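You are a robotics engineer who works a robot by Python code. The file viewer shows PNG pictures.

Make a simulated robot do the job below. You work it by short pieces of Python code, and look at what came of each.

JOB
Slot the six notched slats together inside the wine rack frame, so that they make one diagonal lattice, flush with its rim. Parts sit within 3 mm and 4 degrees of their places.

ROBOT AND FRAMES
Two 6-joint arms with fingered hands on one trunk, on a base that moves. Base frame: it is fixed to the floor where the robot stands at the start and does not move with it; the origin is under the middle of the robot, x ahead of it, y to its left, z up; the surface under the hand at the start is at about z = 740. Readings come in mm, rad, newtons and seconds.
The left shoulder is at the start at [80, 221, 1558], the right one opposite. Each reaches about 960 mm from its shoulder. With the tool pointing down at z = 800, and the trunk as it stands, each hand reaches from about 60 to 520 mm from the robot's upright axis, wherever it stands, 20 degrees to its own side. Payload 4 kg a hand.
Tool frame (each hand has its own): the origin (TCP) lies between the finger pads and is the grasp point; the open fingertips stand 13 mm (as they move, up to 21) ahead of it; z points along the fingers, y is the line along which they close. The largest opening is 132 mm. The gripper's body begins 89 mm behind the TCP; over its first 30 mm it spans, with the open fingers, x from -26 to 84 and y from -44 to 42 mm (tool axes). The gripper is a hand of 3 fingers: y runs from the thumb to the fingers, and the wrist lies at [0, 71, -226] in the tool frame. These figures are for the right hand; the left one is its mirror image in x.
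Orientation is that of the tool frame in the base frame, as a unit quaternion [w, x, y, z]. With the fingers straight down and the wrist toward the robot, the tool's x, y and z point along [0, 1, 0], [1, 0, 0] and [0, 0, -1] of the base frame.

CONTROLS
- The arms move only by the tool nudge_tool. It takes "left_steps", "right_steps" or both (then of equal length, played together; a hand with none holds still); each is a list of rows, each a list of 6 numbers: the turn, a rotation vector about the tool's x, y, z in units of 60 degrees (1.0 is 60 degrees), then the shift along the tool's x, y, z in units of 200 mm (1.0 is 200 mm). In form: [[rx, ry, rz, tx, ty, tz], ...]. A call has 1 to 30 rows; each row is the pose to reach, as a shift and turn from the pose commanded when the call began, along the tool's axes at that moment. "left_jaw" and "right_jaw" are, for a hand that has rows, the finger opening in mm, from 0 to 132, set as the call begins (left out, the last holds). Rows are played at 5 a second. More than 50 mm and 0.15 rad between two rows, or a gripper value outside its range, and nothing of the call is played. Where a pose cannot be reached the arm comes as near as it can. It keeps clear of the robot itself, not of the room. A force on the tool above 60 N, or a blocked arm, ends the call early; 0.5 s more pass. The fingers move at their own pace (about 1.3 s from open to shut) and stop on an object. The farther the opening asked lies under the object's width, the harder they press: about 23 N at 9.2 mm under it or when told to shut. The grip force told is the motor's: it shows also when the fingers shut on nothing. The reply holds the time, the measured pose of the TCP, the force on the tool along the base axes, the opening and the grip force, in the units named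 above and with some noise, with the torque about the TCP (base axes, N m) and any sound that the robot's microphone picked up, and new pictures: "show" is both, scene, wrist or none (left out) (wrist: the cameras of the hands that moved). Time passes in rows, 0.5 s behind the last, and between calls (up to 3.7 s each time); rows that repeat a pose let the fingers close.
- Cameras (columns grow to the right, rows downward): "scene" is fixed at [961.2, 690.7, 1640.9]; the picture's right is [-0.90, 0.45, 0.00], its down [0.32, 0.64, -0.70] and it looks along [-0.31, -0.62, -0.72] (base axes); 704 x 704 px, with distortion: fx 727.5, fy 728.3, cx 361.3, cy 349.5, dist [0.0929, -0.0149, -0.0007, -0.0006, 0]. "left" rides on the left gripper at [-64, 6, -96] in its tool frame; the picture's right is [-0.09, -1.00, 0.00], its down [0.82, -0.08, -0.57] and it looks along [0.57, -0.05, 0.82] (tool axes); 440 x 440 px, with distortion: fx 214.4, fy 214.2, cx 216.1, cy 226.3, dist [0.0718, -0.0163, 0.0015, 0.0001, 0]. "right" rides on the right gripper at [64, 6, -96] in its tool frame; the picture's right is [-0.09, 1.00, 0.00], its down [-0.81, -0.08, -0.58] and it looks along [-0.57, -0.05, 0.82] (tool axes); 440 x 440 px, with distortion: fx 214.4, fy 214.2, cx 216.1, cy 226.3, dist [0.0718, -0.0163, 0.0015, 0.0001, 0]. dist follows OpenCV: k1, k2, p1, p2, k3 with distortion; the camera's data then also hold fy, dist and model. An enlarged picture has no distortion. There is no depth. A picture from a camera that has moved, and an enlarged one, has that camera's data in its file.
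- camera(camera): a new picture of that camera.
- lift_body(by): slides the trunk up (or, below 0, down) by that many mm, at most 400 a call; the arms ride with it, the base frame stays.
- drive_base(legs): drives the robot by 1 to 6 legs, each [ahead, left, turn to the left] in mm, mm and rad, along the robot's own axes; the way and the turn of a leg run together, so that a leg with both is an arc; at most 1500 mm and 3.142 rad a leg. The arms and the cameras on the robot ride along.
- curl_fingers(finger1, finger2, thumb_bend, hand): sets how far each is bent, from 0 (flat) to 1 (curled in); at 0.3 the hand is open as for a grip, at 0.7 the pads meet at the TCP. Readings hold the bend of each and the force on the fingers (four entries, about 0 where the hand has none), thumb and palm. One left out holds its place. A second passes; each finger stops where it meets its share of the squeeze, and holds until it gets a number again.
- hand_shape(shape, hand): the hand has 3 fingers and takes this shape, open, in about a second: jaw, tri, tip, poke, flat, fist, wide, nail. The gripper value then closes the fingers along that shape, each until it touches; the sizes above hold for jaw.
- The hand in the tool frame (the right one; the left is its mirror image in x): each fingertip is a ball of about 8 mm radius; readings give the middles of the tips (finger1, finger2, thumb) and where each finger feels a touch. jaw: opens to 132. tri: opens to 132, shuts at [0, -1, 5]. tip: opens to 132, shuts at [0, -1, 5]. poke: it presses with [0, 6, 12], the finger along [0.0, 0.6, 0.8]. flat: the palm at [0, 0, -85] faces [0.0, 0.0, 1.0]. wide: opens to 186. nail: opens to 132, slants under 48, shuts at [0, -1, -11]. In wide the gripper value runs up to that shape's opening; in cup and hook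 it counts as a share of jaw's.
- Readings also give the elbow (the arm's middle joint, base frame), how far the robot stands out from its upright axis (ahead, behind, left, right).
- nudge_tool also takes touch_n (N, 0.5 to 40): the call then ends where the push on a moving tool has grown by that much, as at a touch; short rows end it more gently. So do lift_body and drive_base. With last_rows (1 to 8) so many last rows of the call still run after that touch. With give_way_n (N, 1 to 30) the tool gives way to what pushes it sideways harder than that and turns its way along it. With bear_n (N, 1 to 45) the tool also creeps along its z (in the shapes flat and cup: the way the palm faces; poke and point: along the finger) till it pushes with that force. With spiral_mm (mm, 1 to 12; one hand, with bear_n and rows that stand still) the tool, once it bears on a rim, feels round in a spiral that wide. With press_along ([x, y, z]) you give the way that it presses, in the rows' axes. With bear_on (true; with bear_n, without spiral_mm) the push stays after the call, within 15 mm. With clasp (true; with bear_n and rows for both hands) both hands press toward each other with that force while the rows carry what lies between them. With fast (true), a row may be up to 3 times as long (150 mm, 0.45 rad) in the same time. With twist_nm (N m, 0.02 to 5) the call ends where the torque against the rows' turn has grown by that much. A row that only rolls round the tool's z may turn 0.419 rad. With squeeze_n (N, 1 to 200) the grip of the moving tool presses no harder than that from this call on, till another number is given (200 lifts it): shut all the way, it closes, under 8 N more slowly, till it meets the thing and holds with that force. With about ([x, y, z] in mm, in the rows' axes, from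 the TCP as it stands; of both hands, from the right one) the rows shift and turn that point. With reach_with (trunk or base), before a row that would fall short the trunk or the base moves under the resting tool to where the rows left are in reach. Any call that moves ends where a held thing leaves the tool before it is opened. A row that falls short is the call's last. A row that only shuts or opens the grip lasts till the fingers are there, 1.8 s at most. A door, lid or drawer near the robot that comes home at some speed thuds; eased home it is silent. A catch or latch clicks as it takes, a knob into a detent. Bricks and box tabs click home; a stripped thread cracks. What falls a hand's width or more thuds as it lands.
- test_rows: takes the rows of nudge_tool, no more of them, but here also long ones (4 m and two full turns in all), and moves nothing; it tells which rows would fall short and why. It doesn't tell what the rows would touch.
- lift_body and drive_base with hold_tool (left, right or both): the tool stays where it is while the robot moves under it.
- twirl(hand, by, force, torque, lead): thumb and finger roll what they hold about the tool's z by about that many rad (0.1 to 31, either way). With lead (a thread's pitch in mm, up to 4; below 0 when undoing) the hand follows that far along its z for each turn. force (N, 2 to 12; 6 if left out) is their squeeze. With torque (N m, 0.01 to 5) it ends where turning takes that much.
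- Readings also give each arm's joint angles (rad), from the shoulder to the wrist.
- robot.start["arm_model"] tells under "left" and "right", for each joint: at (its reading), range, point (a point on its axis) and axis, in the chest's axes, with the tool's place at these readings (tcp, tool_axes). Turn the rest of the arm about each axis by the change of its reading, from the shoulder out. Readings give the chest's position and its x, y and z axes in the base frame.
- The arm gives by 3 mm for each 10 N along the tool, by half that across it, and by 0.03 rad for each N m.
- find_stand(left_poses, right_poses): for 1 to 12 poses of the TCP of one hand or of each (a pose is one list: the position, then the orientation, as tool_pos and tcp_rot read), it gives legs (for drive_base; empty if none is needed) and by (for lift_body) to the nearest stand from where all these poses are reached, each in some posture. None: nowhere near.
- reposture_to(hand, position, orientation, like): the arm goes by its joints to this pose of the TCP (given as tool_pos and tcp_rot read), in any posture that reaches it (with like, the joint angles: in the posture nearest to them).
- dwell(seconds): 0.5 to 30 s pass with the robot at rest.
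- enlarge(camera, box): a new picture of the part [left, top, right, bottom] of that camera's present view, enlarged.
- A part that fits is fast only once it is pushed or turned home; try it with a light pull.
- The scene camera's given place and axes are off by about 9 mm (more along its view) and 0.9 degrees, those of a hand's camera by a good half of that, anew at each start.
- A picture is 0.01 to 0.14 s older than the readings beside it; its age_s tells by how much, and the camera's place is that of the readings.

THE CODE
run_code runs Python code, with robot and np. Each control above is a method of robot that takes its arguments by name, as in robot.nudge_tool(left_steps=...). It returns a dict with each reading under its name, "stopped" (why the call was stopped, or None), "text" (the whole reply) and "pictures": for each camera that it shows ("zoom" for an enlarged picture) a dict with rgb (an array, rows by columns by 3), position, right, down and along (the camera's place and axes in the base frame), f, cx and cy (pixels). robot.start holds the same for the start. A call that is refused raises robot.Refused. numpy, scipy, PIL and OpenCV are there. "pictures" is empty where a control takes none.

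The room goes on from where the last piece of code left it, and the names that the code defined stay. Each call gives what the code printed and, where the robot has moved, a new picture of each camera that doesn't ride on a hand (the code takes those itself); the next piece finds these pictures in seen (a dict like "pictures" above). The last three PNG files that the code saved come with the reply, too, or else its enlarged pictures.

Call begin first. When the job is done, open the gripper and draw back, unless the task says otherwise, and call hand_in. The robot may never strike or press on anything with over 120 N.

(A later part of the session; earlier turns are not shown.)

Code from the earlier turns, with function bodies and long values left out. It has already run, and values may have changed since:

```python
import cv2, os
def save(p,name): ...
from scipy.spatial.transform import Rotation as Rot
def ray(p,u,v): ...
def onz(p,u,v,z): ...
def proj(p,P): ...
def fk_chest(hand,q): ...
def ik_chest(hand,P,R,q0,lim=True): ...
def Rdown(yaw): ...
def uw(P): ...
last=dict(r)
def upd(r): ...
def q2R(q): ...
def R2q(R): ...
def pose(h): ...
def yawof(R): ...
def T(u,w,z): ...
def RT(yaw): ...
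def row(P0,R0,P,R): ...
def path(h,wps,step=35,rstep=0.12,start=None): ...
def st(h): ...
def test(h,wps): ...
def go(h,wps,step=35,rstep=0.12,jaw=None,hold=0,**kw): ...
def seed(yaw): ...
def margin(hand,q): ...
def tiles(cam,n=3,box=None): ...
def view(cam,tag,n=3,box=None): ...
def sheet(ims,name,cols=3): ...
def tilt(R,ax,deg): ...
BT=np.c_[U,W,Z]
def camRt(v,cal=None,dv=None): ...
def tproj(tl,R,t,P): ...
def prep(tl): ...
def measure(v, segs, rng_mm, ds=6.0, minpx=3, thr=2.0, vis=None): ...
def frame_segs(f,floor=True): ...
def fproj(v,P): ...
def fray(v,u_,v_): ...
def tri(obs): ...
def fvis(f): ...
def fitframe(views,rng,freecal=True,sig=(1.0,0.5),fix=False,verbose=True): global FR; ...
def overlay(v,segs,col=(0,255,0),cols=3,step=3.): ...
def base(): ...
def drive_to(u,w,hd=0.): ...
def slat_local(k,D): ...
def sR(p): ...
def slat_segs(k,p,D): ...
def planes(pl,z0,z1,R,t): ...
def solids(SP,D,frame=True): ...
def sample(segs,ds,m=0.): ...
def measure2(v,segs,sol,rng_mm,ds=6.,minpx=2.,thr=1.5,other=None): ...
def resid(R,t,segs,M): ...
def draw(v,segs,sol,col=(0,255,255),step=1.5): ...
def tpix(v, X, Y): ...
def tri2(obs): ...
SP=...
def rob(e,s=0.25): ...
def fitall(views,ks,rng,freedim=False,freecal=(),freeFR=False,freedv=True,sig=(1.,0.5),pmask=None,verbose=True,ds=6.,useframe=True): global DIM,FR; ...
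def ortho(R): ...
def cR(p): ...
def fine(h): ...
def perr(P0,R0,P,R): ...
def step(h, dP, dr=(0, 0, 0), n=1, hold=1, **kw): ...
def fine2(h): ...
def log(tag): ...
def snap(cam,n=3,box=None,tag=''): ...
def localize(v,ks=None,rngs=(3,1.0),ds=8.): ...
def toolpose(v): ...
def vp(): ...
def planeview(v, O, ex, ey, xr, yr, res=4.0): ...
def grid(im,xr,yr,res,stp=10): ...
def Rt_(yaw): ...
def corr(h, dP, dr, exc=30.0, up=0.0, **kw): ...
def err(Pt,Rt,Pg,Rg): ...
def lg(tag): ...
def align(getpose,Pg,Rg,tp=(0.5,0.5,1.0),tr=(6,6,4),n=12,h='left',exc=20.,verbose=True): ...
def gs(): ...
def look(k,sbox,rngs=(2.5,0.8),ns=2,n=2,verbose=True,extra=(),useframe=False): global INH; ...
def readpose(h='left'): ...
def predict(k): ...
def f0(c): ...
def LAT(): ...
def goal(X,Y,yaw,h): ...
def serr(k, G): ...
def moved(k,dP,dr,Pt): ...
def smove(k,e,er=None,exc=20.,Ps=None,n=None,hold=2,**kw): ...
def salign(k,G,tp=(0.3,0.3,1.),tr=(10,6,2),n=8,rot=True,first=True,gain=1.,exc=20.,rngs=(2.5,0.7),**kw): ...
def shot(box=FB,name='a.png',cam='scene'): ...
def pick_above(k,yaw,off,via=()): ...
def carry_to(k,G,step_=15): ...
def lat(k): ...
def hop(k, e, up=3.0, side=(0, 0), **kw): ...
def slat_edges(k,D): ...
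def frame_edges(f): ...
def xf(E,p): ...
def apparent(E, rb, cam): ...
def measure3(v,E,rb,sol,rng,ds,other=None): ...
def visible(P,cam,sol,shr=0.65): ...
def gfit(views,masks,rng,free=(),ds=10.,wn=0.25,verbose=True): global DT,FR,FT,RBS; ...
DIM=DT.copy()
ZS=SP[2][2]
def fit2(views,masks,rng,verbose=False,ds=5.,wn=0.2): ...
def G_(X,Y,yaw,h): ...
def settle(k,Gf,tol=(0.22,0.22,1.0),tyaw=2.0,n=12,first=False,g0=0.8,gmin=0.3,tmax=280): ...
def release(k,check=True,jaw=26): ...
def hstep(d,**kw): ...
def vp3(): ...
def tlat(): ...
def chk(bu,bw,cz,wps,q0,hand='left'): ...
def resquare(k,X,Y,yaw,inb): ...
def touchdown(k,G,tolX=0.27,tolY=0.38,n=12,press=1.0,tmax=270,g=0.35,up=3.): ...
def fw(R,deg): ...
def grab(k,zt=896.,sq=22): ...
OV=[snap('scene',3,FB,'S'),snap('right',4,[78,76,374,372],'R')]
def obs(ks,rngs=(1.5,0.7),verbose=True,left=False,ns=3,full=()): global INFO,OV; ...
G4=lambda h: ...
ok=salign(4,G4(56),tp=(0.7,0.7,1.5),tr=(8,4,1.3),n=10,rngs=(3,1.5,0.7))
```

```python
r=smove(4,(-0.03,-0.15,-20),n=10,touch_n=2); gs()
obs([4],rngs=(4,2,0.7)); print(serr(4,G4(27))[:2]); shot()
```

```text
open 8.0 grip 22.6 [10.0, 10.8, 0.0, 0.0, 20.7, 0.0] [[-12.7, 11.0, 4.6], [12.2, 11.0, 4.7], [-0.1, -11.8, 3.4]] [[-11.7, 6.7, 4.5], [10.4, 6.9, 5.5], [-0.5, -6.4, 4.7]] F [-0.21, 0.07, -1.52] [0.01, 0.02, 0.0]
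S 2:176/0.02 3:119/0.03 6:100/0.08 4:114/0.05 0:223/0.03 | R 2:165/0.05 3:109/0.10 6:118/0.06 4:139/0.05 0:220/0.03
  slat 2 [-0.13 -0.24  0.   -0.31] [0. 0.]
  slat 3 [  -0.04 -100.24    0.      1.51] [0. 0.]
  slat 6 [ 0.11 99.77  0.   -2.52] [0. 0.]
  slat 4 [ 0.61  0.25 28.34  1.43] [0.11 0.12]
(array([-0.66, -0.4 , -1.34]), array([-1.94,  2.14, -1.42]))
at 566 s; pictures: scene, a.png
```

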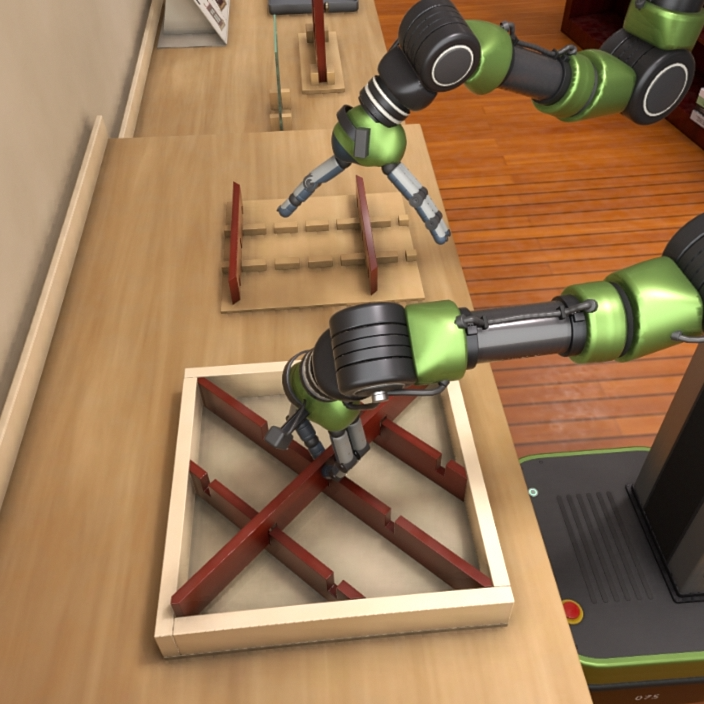

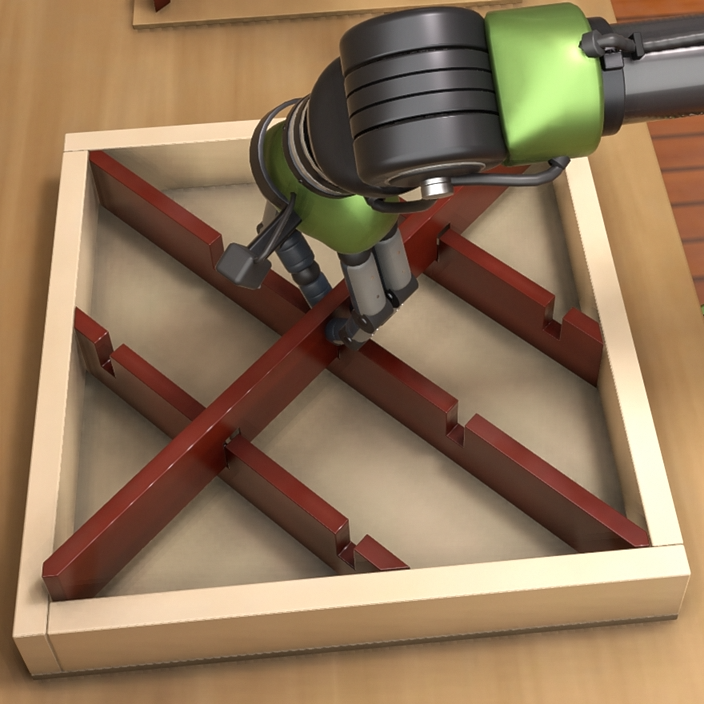

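```python
G4=lambda h: G_(-0.05,-0.2,-90,h)
smove(4,(-0.45,-0.3,-1.3))
ok=settle(4,lambda:G4(27),tol=(0.35,0.35,1.2),tyaw=3,first=True,n=6,tmax=200,g0=0.6); print(ok)
if ok:
    e,_,_=serr(4,G4(21.3)); r=smove(4,(e[0]*0.3,e[1]*0.3,e[2]),n=4,touch_n=2); gs()
    obs([4],rngs=(4,2,0.7))
shot()
```

```text
0 e [ 0.59 -0.28  0.4 ] er [-1.7   1.81 -1.22]
  1 e [-0.01  0.43  0.24] er [-2.97  1.58 -0.24]
  2 e [-0.08  0.53  0.11] er [-3.16  1.49  0.66]
  3 e [-0.58 -0.36  0.57] er [-2.01  1.71 -1.45]
  4 e [-0.56 -0.38  0.55] er [-1.86  1.95 -1.44]
  5 e [ 0.93 -0.61 -0.47] er [-2.3   2.03  0.63]
  6 e [0.3  0.15 0.24] er [-2.58  1.39 -2.06]
True
STOPPED stopped in row 6 (left hand): the force on the tool changed by as much as was asked; the commanded pose now lies on the row's line, as far along as the tool got
open 8.2 grip 21.9 [10.1, 11.0, 0.0, 0.0, 22.5, 0.0] [[-12.7, 11.0, 4.6], [12.2, 11.0, 4.7], [-0.1, -11.0, 4.8]] [[-11.9, 5.7, 3.9], [12.0, 5.6, 4.8], [0.0, -4.9, 4.3]] F [-0.68, -0.22, 0.38] [-0.02, 0.0, 0.02]
S 2:181/0.12 3:127/0.03 6:110/0.08 4:124/0.06 0:220/0.03 | R 2:171/0.17 3:106/0.11 6:116/0.06 4:124/0.06 0:223/0.02
  slat 2 [-0.11 -0.56  0.   -0.25] [0. 0.]
  slat 3 [  -0.03 -100.25    0.      1.51] [0. 0.]
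  slat 6 [ 0.08 99.78  0.   -2.57] [0. 0.]
  slat 4 [ 0.32 -0.77 21.91 -2.31] [ 0.08 -0.17]
at 574 s; pictures: scene, a.png
```

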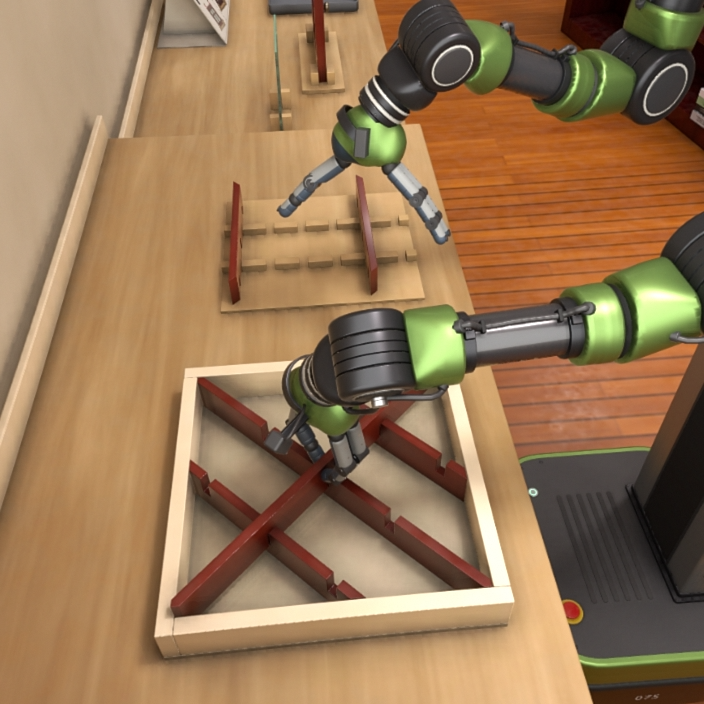

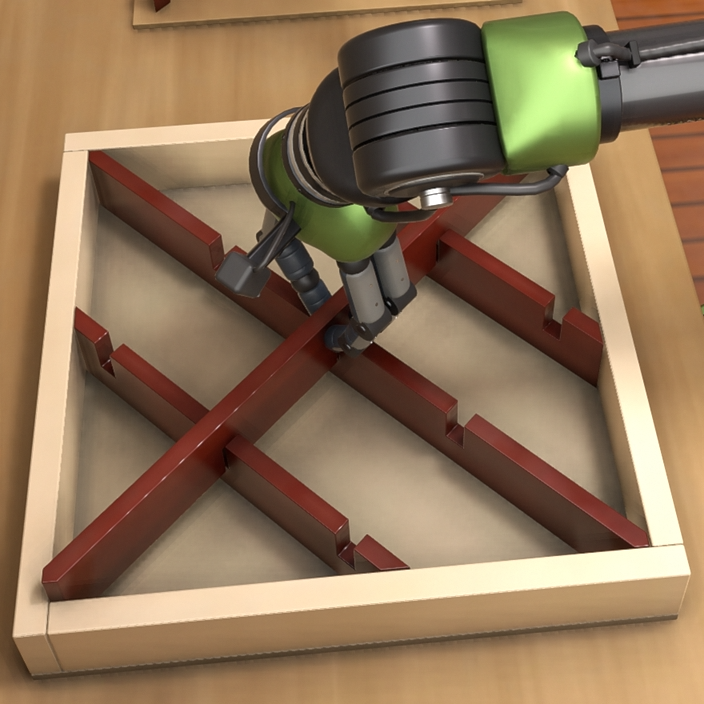

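```python
smove(4,(-0.1,0.3,0.9),hold=3); gs()
obs([4],rngs=(2,0.7),full=(2,))
if lat(4)[2]<24.2:
    for sq in (8,3,1):
        r=step('left',(0,0,0),hold=6,left_jaw=0,squeeze_n=sq); gs(); print([l for l in r['text'].split('\n') if 'sound' in l.lower() or 'hear' in l.lower()])
shot()
```

```text
open 8.2 grip 22.4 [10.4, 11.1, 0.1, 0.0, 20.8, 0.0] [[-12.5, 12.2, 4.8], [12.2, 11.0, 4.7], [-0.1, -11.0, 4.8]] [[-11.8, 6.0, 5.0], [10.9, 6.2, 4.3], [-0.2, -6.5, 4.2]] F [-0.55, -0.01, -1.44] [0.0, 0.01, -0.02]
S 2:182/0.01 3:127/0.03 6:113/0.07 4:124/0.05 0:219/0.02 | R 2:162/0.03 3:101/0.11 6:112/0.06 4:114/0.06 0:225/0.02
  slat 2 [-0.13 -0.2  -0.06 -0.27] [-0.    0.06]
  slat 3 [  -0.03 -100.24    0.      1.51] [0. 0.]
  slat 6 [ 0.06 99.78  0.   -2.48] [0. 0.]
  slat 4 [-0.3  -0.75 22.37  0.73] [0.18 0.01]
open 7.9 grip 8.1 [4.0, 4.2, 0.0, 0.0, 7.9, 0.0] [[-12.5, 12.2, 4.8], [11.7, 11.3, 4.9], [-0.3, -11.5, 4.4]] [[-11.6, 6.1, 4.8], [11.1, 5.9, 5.2], [0.3, -6.6, 5.3]] F [-1.31, 0.14, -1.29] [0.02, -0.03, -0.01]
[]
open 6.7 grip 3.5 [1.8, 2.0, 0.0, 0.1, 4.8, 0.0] [[-11.4, 12.8, 5.4], [11.9, 13.4, 5.4], [-0.4, -12.4, 4.8]] [[-11.4, 6.4, 4.8], [10.8, 5.6, 5.6], [-0.2, -8.0, 6.5]] F [-0.95, -0.06, -0.55] [-0.03, 0.0, 0.02]
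[]
open 8.1 grip 0.7 [1.1, 1.1, 0.0, 0.0, 2.8, 0.0] [[-11.4, 12.8, 5.4], [12.1, 12.9, 4.2], [-0.4, -12.4, 4.8]] [[-12.4, 8.0, 5.5], [11.2, 5.5, 5.3], [1.1, -7.2, 6.3]] F [-0.59, -0.16, -0.81] [0.0, -0.03, 0.05]
[]
at 579 s; pictures: scene, a.png
```

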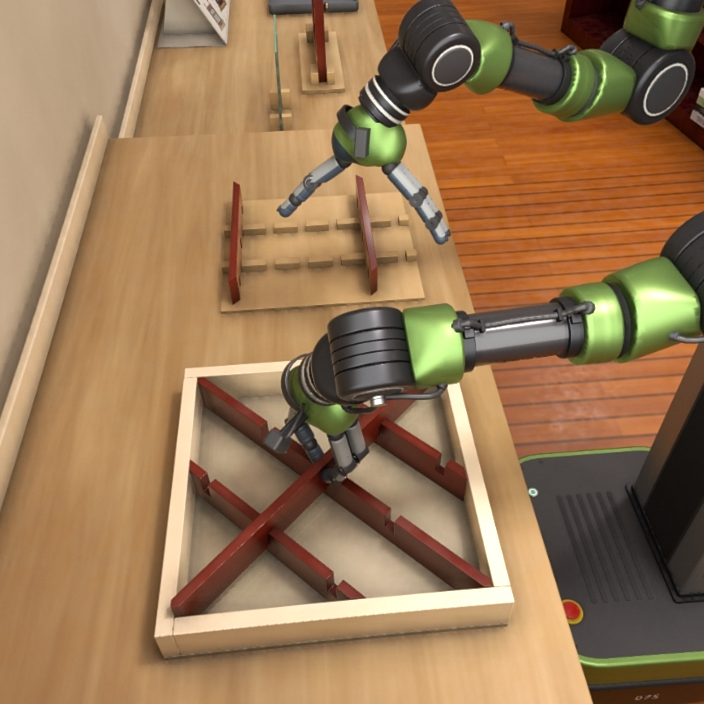

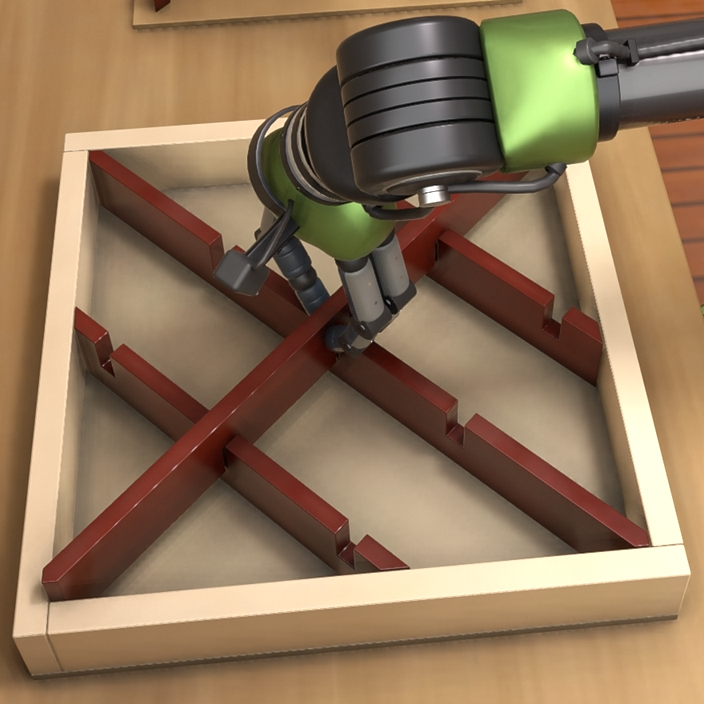

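```python
def sound(r): return [l for l in r['text'].split('\n') if any(w in l.lower() for w in ('sound','hear','thud','click'))]
r=step('left',(0,0,0),hold=8,left_jaw=16); gs(); print(sound(r))
SP[4][2]=ZS; SP[4][4:]=0
shot(); shot([260,400,380,520],'b.png')
```

```text
open 14.5 grip 0.0 [0.0, 0.1, 0.0, 0.0, 0.3, 0.1] [[-12.2, 16.2, 4.5], [12.5, 16.8, 6.9], [0.6, -17.0, 5.3]] [[-12.4, 8.0, 5.5], [11.2, 5.5, 5.3], [1.1, -7.2, 6.3]] F [-0.19, -0.03, -0.07] [-0.01, 0.0, 0.01]
[]
at 582 s; pictures: scene, a.png, b.png
```

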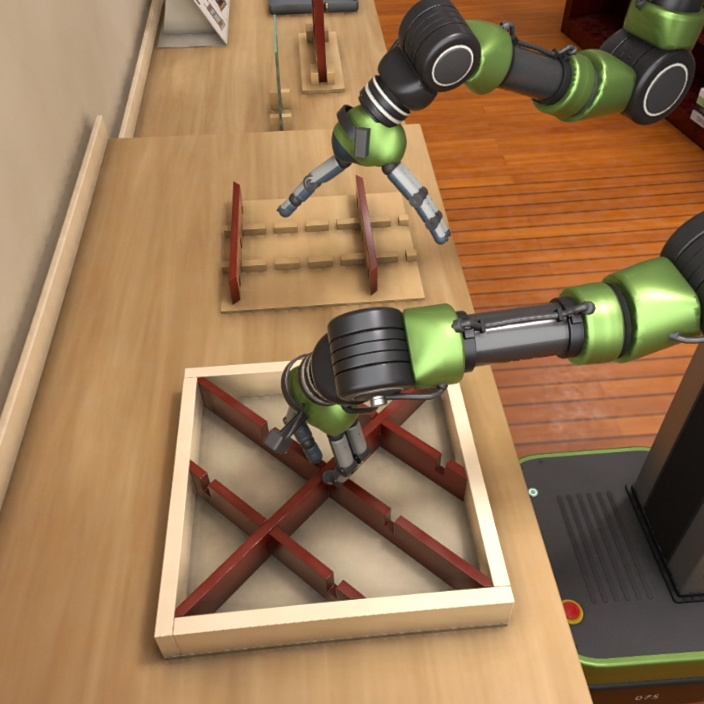

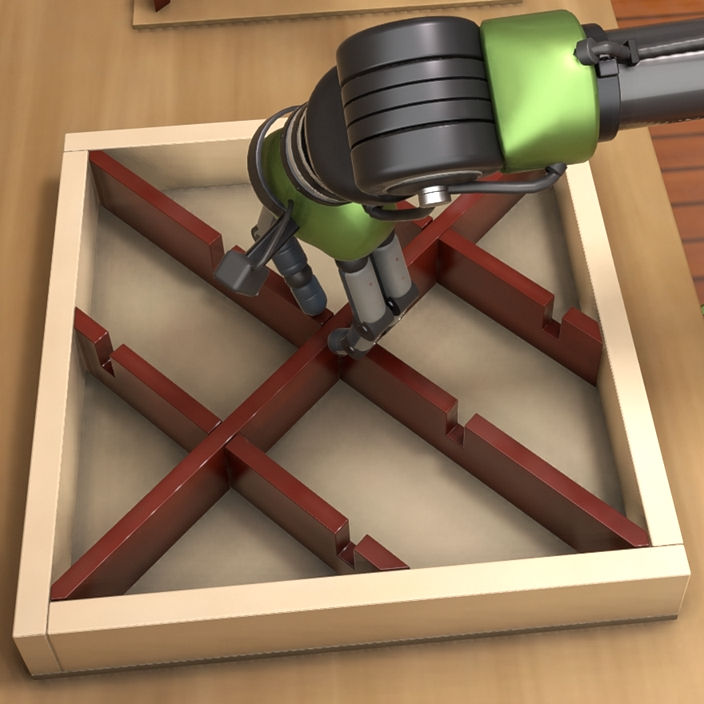

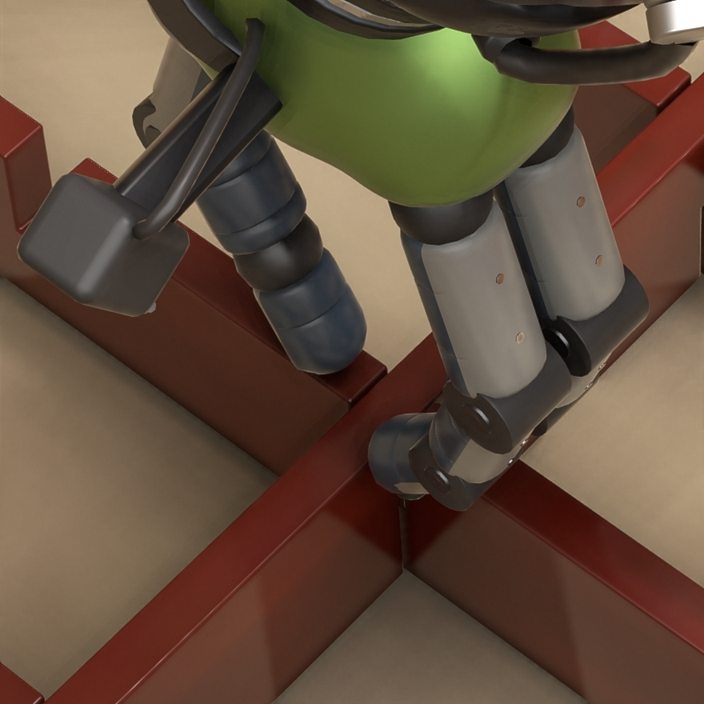

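```python
hstep((0,0,20),n=4,hold=0); go('left',[(T(630,480,1020),RT(135))],jaw=26,hold=2)
obs([4],rngs=(2.5,1.2,0.7),full=(2,3,6))
def crossings(X):
    for j in (3,2,6):
        l=lat(j); print('  at X=%d: slat %d notch X %.2f  Y %.2f'%(X,j,l[0],l[1]-round(l[1]/100)*100+l[3]*1e-3*X))
crossings(100); crossings(-100); shot()
```

```text
S 2:206/0.01 3:125/0.05 6:127/0.02 4:173/0.02 0:256/0.03 | R 2:188/0.04 3:143/0.08 6:127/0.06 4:125/0.08 0:244/0.02
  slat 2 [-0.24 -0.2  -0.02 -0.3 ] [-0.01  0.07]
  slat 3 [  -0.04 -100.24   -0.03    1.81] [-0.01  0.04]
  slat 6 [-0.41 99.82  0.12 -2.31] [ 0.   -0.03]
  slat 4 [ 0.   -0.09 -0.1  -1.28] [ 0.   -0.06]
  at X=100: slat 3 notch X -0.04  Y -0.06
  at X=100: slat 2 notch X -0.24  Y -0.23
  at X=100: slat 6 notch X -0.41  Y -0.41
  at X=-100: slat 3 notch X -0.04  Y -0.42
  at X=-100: slat 2 notch X -0.24  Y -0.16
  at X=-100: slat 6 notch X -0.41  Y 0.05
at 585 s; pictures: scene, a.png
```

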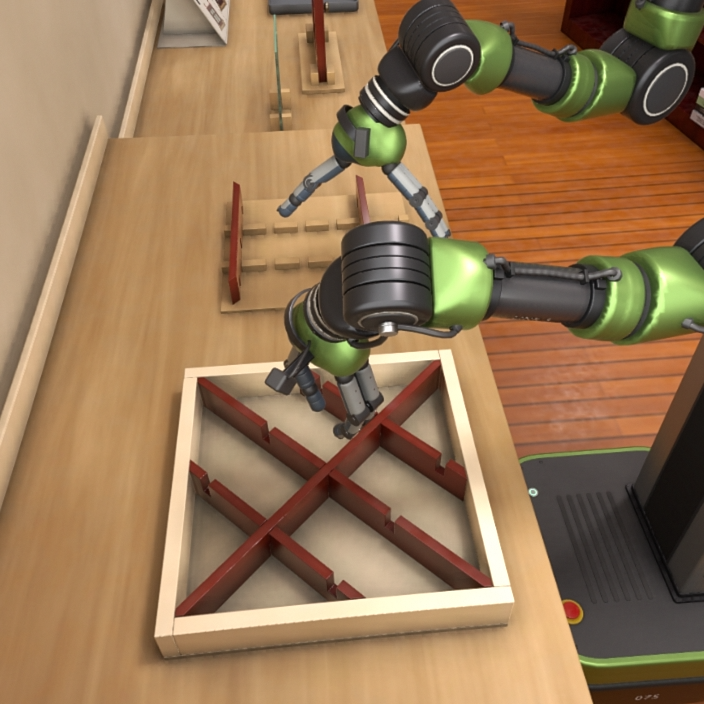

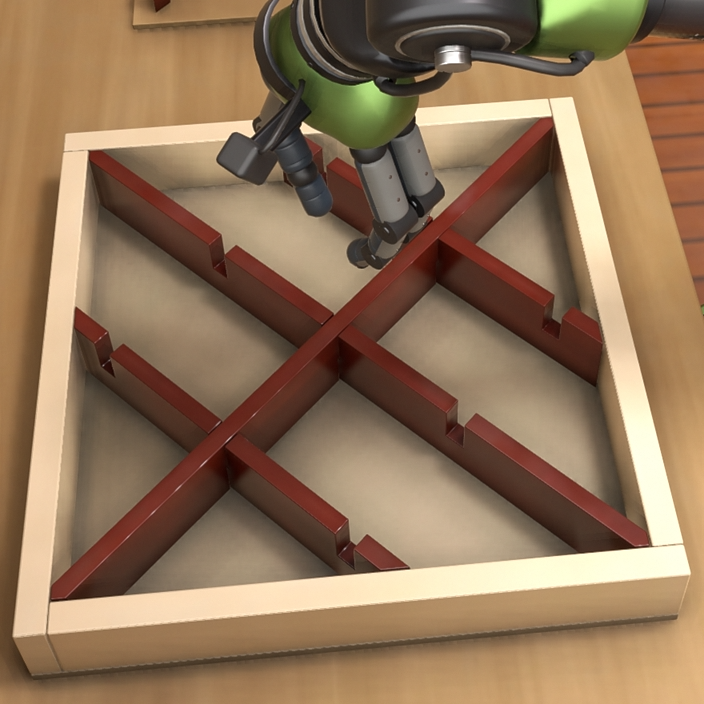

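```python
PLACED=[2,3,6,4]
for j in PLACED: SP[j][2]=ZS; SP[j][4:]=0
drive_to(65,-420); r=upd(robot.lift_body(by=-70,hold_tool='both')); print(r['stopped']); st('left'); st('right')
b,hd=base(); cz=last['chest position'][2]; print(cz)
wps=[(T(720,-80,1010),RT(160)),(T(765,-26,965),RT(180)),(T(765,-26,930),RT(180))]
print(chk(b[0],b[1],cz,[(uw(P),BT.T@R) for P,R in wps+[(T(765,-26,898),RT(180))]],last['left_joint angles']))
tx=test('left',wps+[(T(765,-26,898),RT(180))]); print(tx[:150])
if tx.startswith('every'):
    go('left',wps,step=25,jaw=26,hold=2); st('left')
    print(align(vp,np.array([SP[1][0]+0.3,SP[1][1],925.]),Rt_(180),tp=(0.7,1.0,1.5),tr=(7,7,5)))
    Pt,Rt,v=vp(); print(v['mad'],v['n'],v['dv'])
    sheet(draw(v,np.vstack([slat_segs(k,SP[k],DIM) for k in SP]),solids(SP,DIM)),'b.png',2)
shot([180,160,300,280])
```

```text
base (array([  68.67, -422.43]), np.float64(-0.011117533951204961)) None
None
left uwz [ 660.58 -204.91 1021.1 ] yaw 134.4 zaxis [-0.002, -0.001, -1.0] F [ 0.91 -0.4   0.2 ] open 23.6 grip 0.0 q [ 0.12  0.28  0.    1.78  0.53 -1.58  2.37] stop: None
right uwz [ 602.47 -455.83 1068.4 ] yaw 159.7 zaxis [0.119, 0.317, -0.941] F [-0.51 -0.63 -0.1 ] open 186.2 grip 0.0 q [-0.39  0.14  0.    2.08 -0.24 -1.48 -2.35] stop: None
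1471.2
(['0.46', '0.21', '0.24', '0.27'], array([ 0.31,  0.58,  0.  ,  0.94,  0.26, -0.86,  2.73]))
every row is in reach
left fingertips at the last pose, as now bent (base frame): [[688.0, -284.0, 893.0], [679.0, -306.0, 892.0], [723.0, -311.0, 893
left uwz [764.57 -25.63 931.4 ] yaw 180.0 zaxis [0.003, -0.002, -1.0] F [-0.28 -0.65 -0.1 ] open 23.6 grip 0.2 q [ 0.33  0.54  0.    1.11  0.25 -0.99  2.75] stop: None
  0 [ 0.02 -0.18 -6.24] [ 2.28  2.05 -0.08]
  1 [0.   1.63 0.32] [3.72 3.97 0.56]
  2 [-0.13  0.38  0.16] [2.24 4.79 0.06]
True
0.04634007244519456 45 [-0.33  0.07  0.43 -0.37 -0.32  0.64]
at 596 s; pictures: scene, b.png, a.png
```

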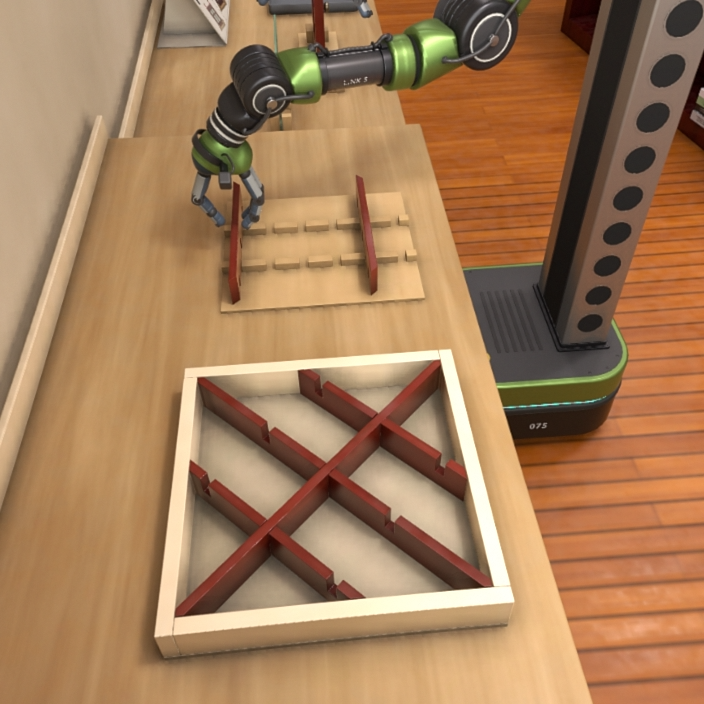

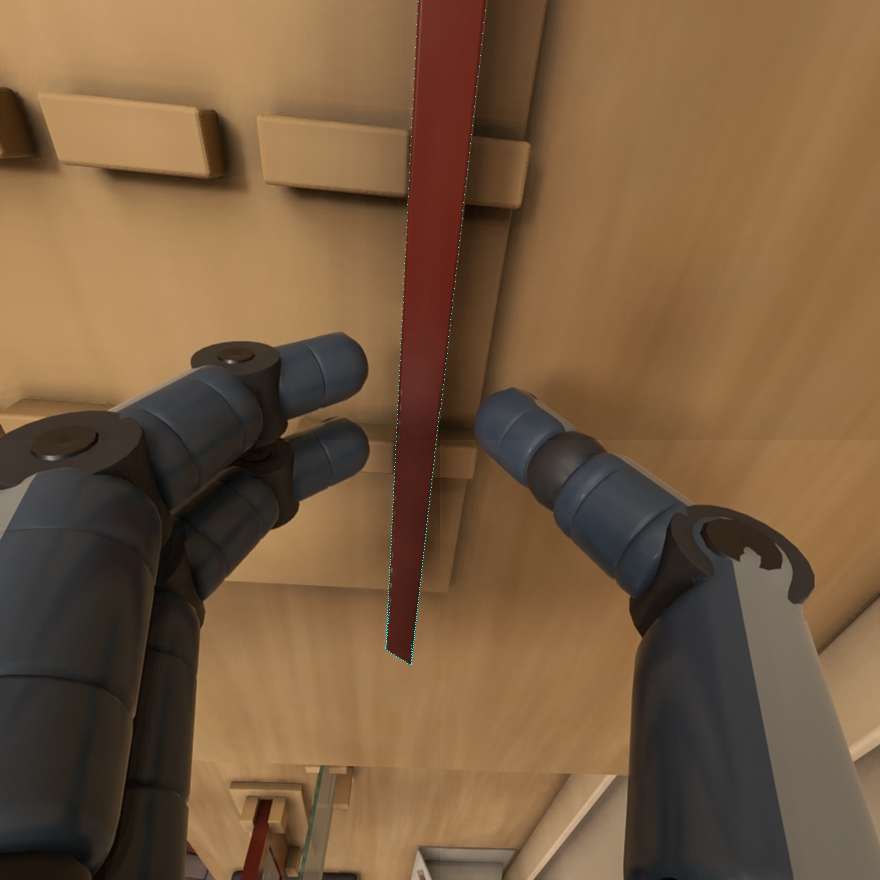

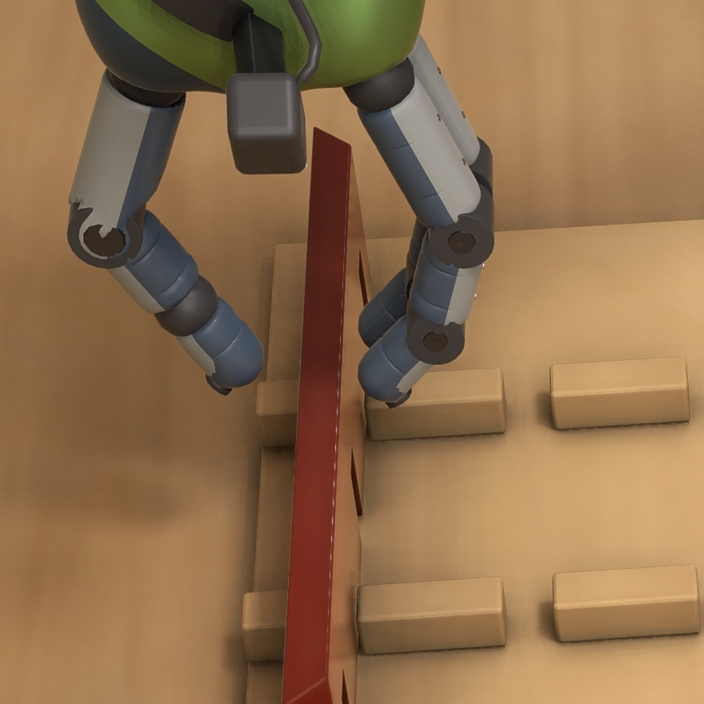

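```python
if grab(1,zt=900.6):
    step('left',(0,0,22),n=5,hold=0); step('left',(0,0,70),n=5,hold=3); gs(); st('left')
    INH=(np.array([0,0.7,-4.9]),Rot.from_euler('ZYX',[0,0,181.],degrees=True).as_matrix())
    go('left',[(T(730,-100,1015),RT(160)),(T(660,-180,1015),RT(135))],step=18,rstep=0.06,hold=1); st('left')
    drive_to(42,260); r=upd(robot.lift_body(by=65,hold_tool='both')); st('left'); st('right')
    carry_to(1,G_(99.8,-0.2,90,75),step_=12); upd(robot.dwell(seconds=8))
    obs([1],rngs=(4,2,0.7),left=True); gs()
    sheet([cv2.resize(i,(440,440),interpolation=cv2.INTER_AREA) for i in draw(OV[0],slat_segs(1,SP[1],DIM),solids(SP,DIM),step=0.3)],'a.png',3)
```

```text
at [764.84 -25.3  900.58] slat [765.03 -25.97 905.34]
open 6.9 grip 21.6 [11.5, 11.3, 0.1, 0.0, 21.7, 0.0] [[-12.2, 12.5, 5.4], [11.7, 11.6, 5.6], [-0.4, -11.5, 3.0]] [[-11.7, 7.2, 4.7], [12.2, 7.0, 5.9], [0.4, -5.1, 3.8]] F [-0.47, -0.04, 0.17] [0.0, 0.02, -0.01]
at 601 s; pictures: scene, 5529_zoom.png, 5530_zoom.png, 5531_zoom.png
```

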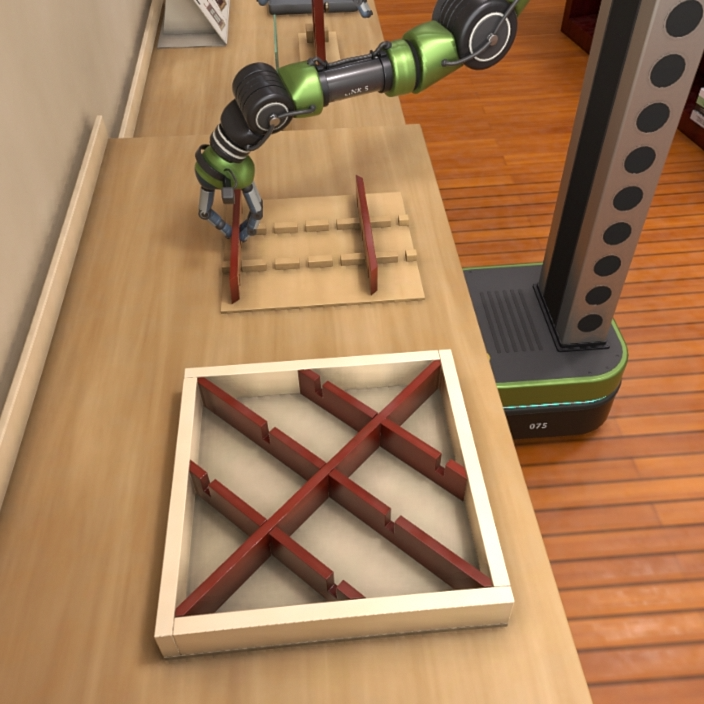

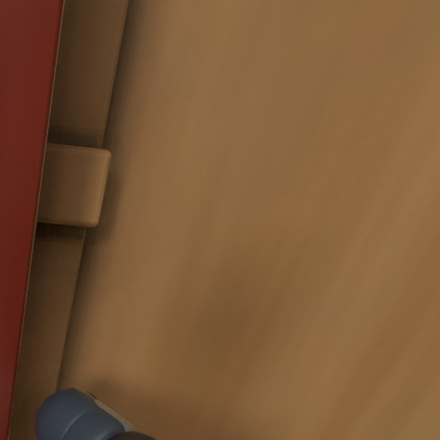

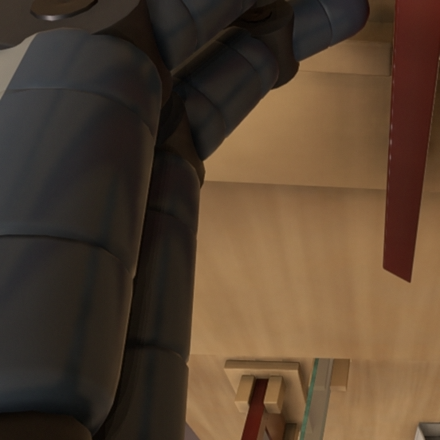

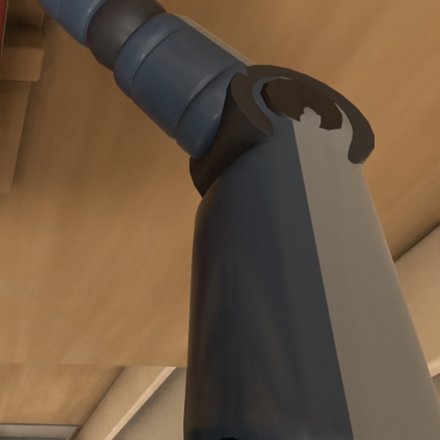

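```python
step('left',(0,0,22),n=5,hold=0); step('left',(0,0,70),n=5,hold=3); gs(); st('left')
if last['left_gripper_force']>15 and last['left_mean force'][2]<-0.3:
    INH=(np.array([0,0.7,-4.9]),Rot.from_euler('ZYX',[0,0,181.],degrees=True).as_matrix())
    go('left',[(T(730,-100,1015),RT(160)),(T(660,-180,1015),RT(135))],step=18,rstep=0.06,hold=1); st('left')
    drive_to(42,260); r=upd(robot.lift_body(by=65,hold_tool='both')); st('left'); st('right')
    carry_to(1,G_(99.8,-0.2,90,75),step_=12); upd(robot.dwell(seconds=8))
    obs([1],rngs=(4,2,0.7),left=True); gs()
    sheet([cv2.resize(i,(440,440),interpolation=cv2.INTER_AREA) for i in draw(OV[0],slat_segs(1,SP[1],DIM),solids(SP,DIM),step=0.3)],'a.png',3)
else: shot([180,120,340,280])
```

```text
open 7.1 grip 22.1 [11.6, 11.2, 0.0, 0.1, 22.6, 0.0] [[-12.2, 12.5, 5.4], [11.7, 11.6, 5.6], [-0.4, -11.5, 3.0]] [[-11.9, 6.9, 5.0], [12.2, 7.6, 5.3], [0.4, -5.4, 4.7]] F [0.01, 0.06, -0.59] [-0.01, 0.03, 0.02]
left uwz [763.48 -23.91 991.5 ] yaw 179.9 zaxis [-0.005, -0.004, -1.0] F [-0.61  0.19 -0.8 ] open 7.1 grip 22.1 q [ 0.33  0.55  0.    1.27  0.23 -1.16  2.8 ] stop: None
left uwz [ 662.67 -182.96 1013.9 ] yaw 134.9 zaxis [0.008, 0.005, -1.0] F [-0.36 -0.46 -0.9 ] open 6.9 grip 21.7 q [ 0.16  0.28  0.    1.76  0.54 -1.57  2.33] stop: None
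base (array([ 44.65, 272.3 ]), np.float64(-0.019117533951204968)) None
left uwz [ 641.3   506.04 1012.5 ] yaw 134.3 zaxis [0.008, 0.003, -1.0] F [-0.1  -0.57 -1.1 ] open 6.9 grip 21.9 q [ 0.16  0.24  0.    1.63  0.55 -1.42  2.24] stop: None
right uwz [ 576.93  235.62 1067.4 ] yaw 159.0 zaxis [0.12, 0.316, -0.941] F [-0.26  0.11 -0.8 ] open 186.2 grip 0.1 q [-0.39  0.07  0.    1.96 -0.25 -1.3  -2.31] stop: None
left uwz [568.76 544.14 978.8 ] yaw 135.1 zaxis [-0.018, 0.012, -1.0] F [-0.02 -0.22 -0.9 ] open 6.9 grip 21.7 q [ 0.27  0.07  0.    1.74  0.58 -1.44  2.14] stop: None
S 2:188/0.04 3:115/0.04 6:107/0.09 4:108/0.04 1:107/0.09 0:247/0.02 | R 2:148/0.05 3:141/0.10 6:120/0.05 4:126/0.05 1:113/0.11 0:218/0.02 | L 2:111/0.07 3:18/0.46 6:59/0.07 4:99/0.05 1:53/0.05 0:74/0.05
  slat 2 [-0.22 -0.27  0.   -0.33] [0. 0.]
  slat 3 [  -0.02 -100.27    0.      1.79] [0. 0.]
  slat 6 [-0.41 99.82  0.   -1.88] [0. 0.]
  slat 4 [ 0.08 -0.08  0.   -1.3 ] [0. 0.]
  slat 1 [100.75   1.48  76.61  15.43] [ 0.57 -1.38]
open 6.8 grip 21.9 [10.2, 11.4, 0.1, 0.1, 21.6, 0.0] [[-12.8, 11.9, 4.1], [11.7, 10.5, 5.2], [0.3, -11.2, 3.6]] [[-13.1, 6.4, 4.8], [11.3, 6.1, 5.0], [-0.6, -6.3, 3.7]] F [0.0, 0.09, -0.93] [0.02, -0.02, 0.02]
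at 624 s; pictures: scene, a.png
```

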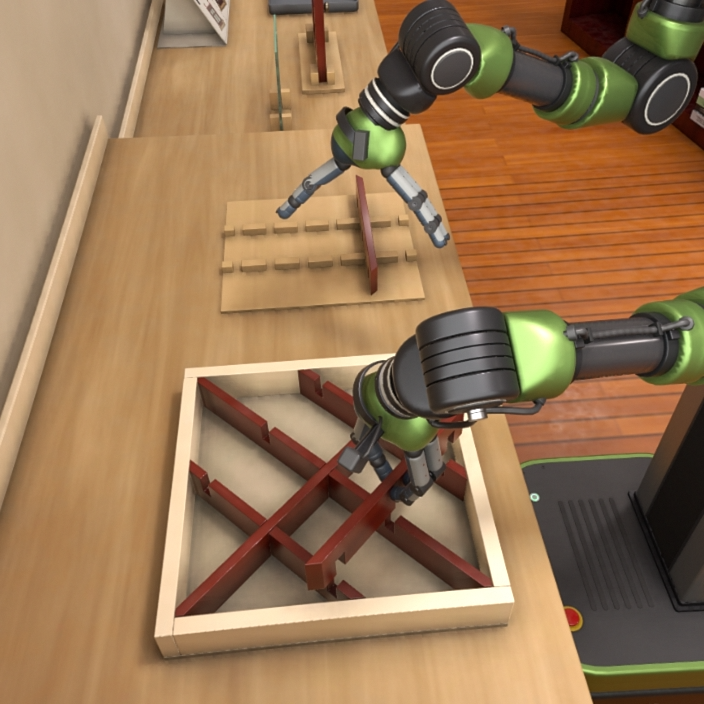

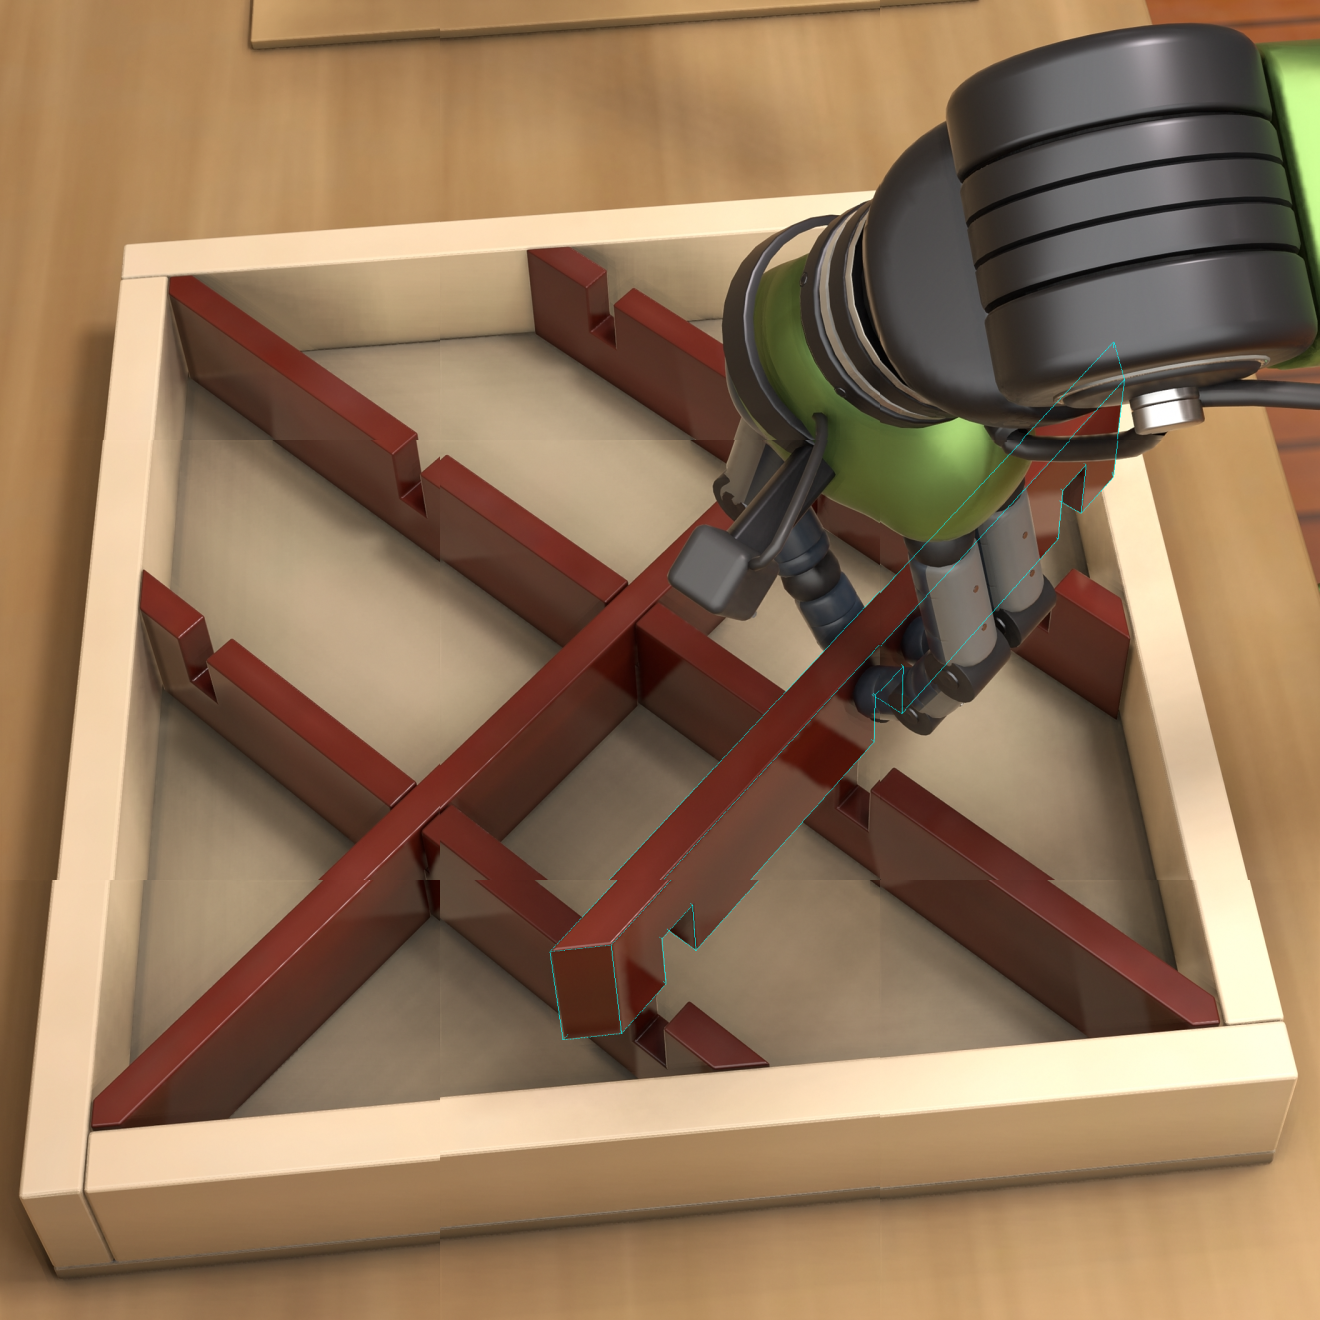

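```python
G1=lambda h: G_(99.78,-0.22,90+0.1,h)
e,er,Ps=serr(1,G1(59)); smove(1,e,er,Ps=Ps)
ok=salign(1,G1(55.5),tp=(0.6,0.6,1.5),tr=(8,6,2.0),n=10,rngs=(3,1.5,0.7),gain=0.8); print(ok,INFO); gs(); shot()
```

```text
0 e [ 0.68  0.48 -2.83] er [ 3.8  -3.71  2.21] F [-0.24, 0.08, -0.74] t 624.9
  1 e [ 0.14  0.25 -0.53] er [-4.    2.36  2.9 ] F [-0.2, -0.16, -1.08] t 626.2
  2 e [-0.39 -0.12 -1.44] er [-0.25 -3.25 -2.15] F [0.06, 0.14, -0.99] t 627.5
  3 e [-0.25  2.02 -0.93] er [3.54 4.46 1.73] F [-0.13, -0.14, -0.83] t 628.8
  4 e [-0.8  -0.34 -0.08] er [4.16 3.93 1.83] F [0.34, 0.13, -0.92] t 629.5
  5 e [ 0.16 -0.1  -0.68] er [3.83 4.37 1.86] F [-0.2, 0.07, -0.96] t 630.3
True ['S 2:178/0.03 3:109/0.04 6:108/0.07 4:98/0.03 1:96/0.07 0:244/0.02', 'R 2:148/0.05 3:132/0.10 6:112/0.05 4:126/0.06 1:115/0.08 0:225/0.02']
open 6.8 grip 21.7 [10.3, 11.4, 0.0, 0.1, 21.5, 0.1] [[-12.8, 11.9, 4.1], [11.7, 10.5, 5.2], [0.3, -11.2, 3.6]] [[-12.0, 6.4, 4.6], [11.1, 5.1, 5.3], [0.0, -6.6, 3.4]] F [-0.2, 0.07, -0.96] [-0.04, 0.02, 0.01]
at 630 s; pictures: scene, a.png
```

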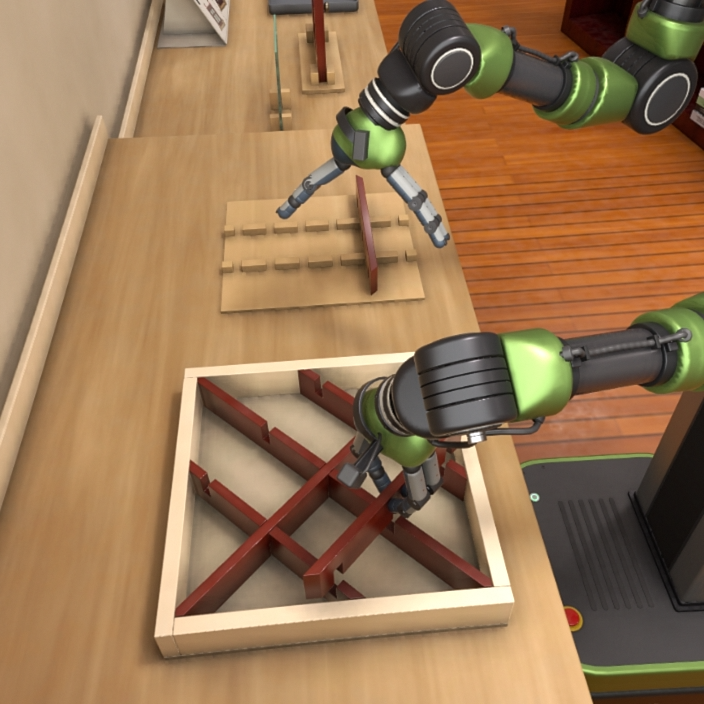

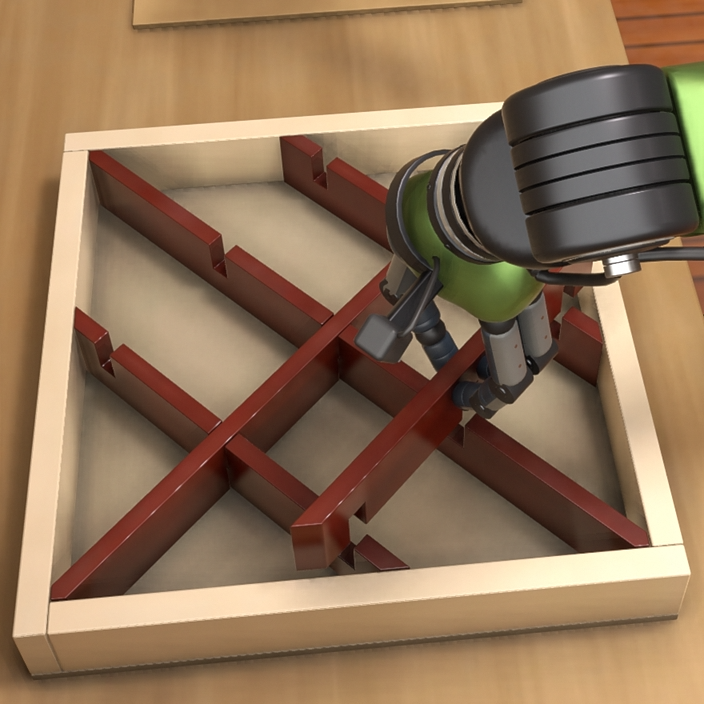

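```python
r=smove(1,(0.0,-0.05,-10.5),n=5,touch_n=1.5); gs()
obs([1],rngs=(4,2,0.7)); print(serr(1,G1(45))[:2]); shot()
```

```text
open 6.3 grip 21.8 [10.4, 10.5, 0.0, 0.1, 20.9, 0.0] [[-12.8, 11.9, 4.1], [11.7, 10.5, 5.2], [0.3, -11.2, 3.6]] [[-12.1, 6.1, 5.0], [11.6, 5.9, 4.6], [-0.1, -5.4, 3.7]] F [0.38, -0.04, -1.4] [-0.01, 0.01, 0.02]
S 2:178/0.03 3:110/0.04 6:98/0.08 4:101/0.03 1:88/0.04 0:242/0.02 | R 2:145/0.04 3:120/0.10 6:102/0.04 4:130/0.05 1:113/0.08 0:225/0.03
  slat 2 [-0.21 -0.25  0.   -0.27] [0. 0.]
  slat 3 [  -0.04 -100.27    0.      1.72] [0. 0.]
  slat 6 [-0.43 99.83  0.   -1.82] [0. 0.]
  slat 4 [ 0.06 -0.09  0.   -0.97] [0. 0.]
  slat 1 [99.94 -0.54 44.6  -5.29] [ 0.6  -0.02]
(array([-0.16,  0.32,  0.4 ]), array([10.52,  0.37,  7.03]))
at 632 s; pictures: scene, a.png
```

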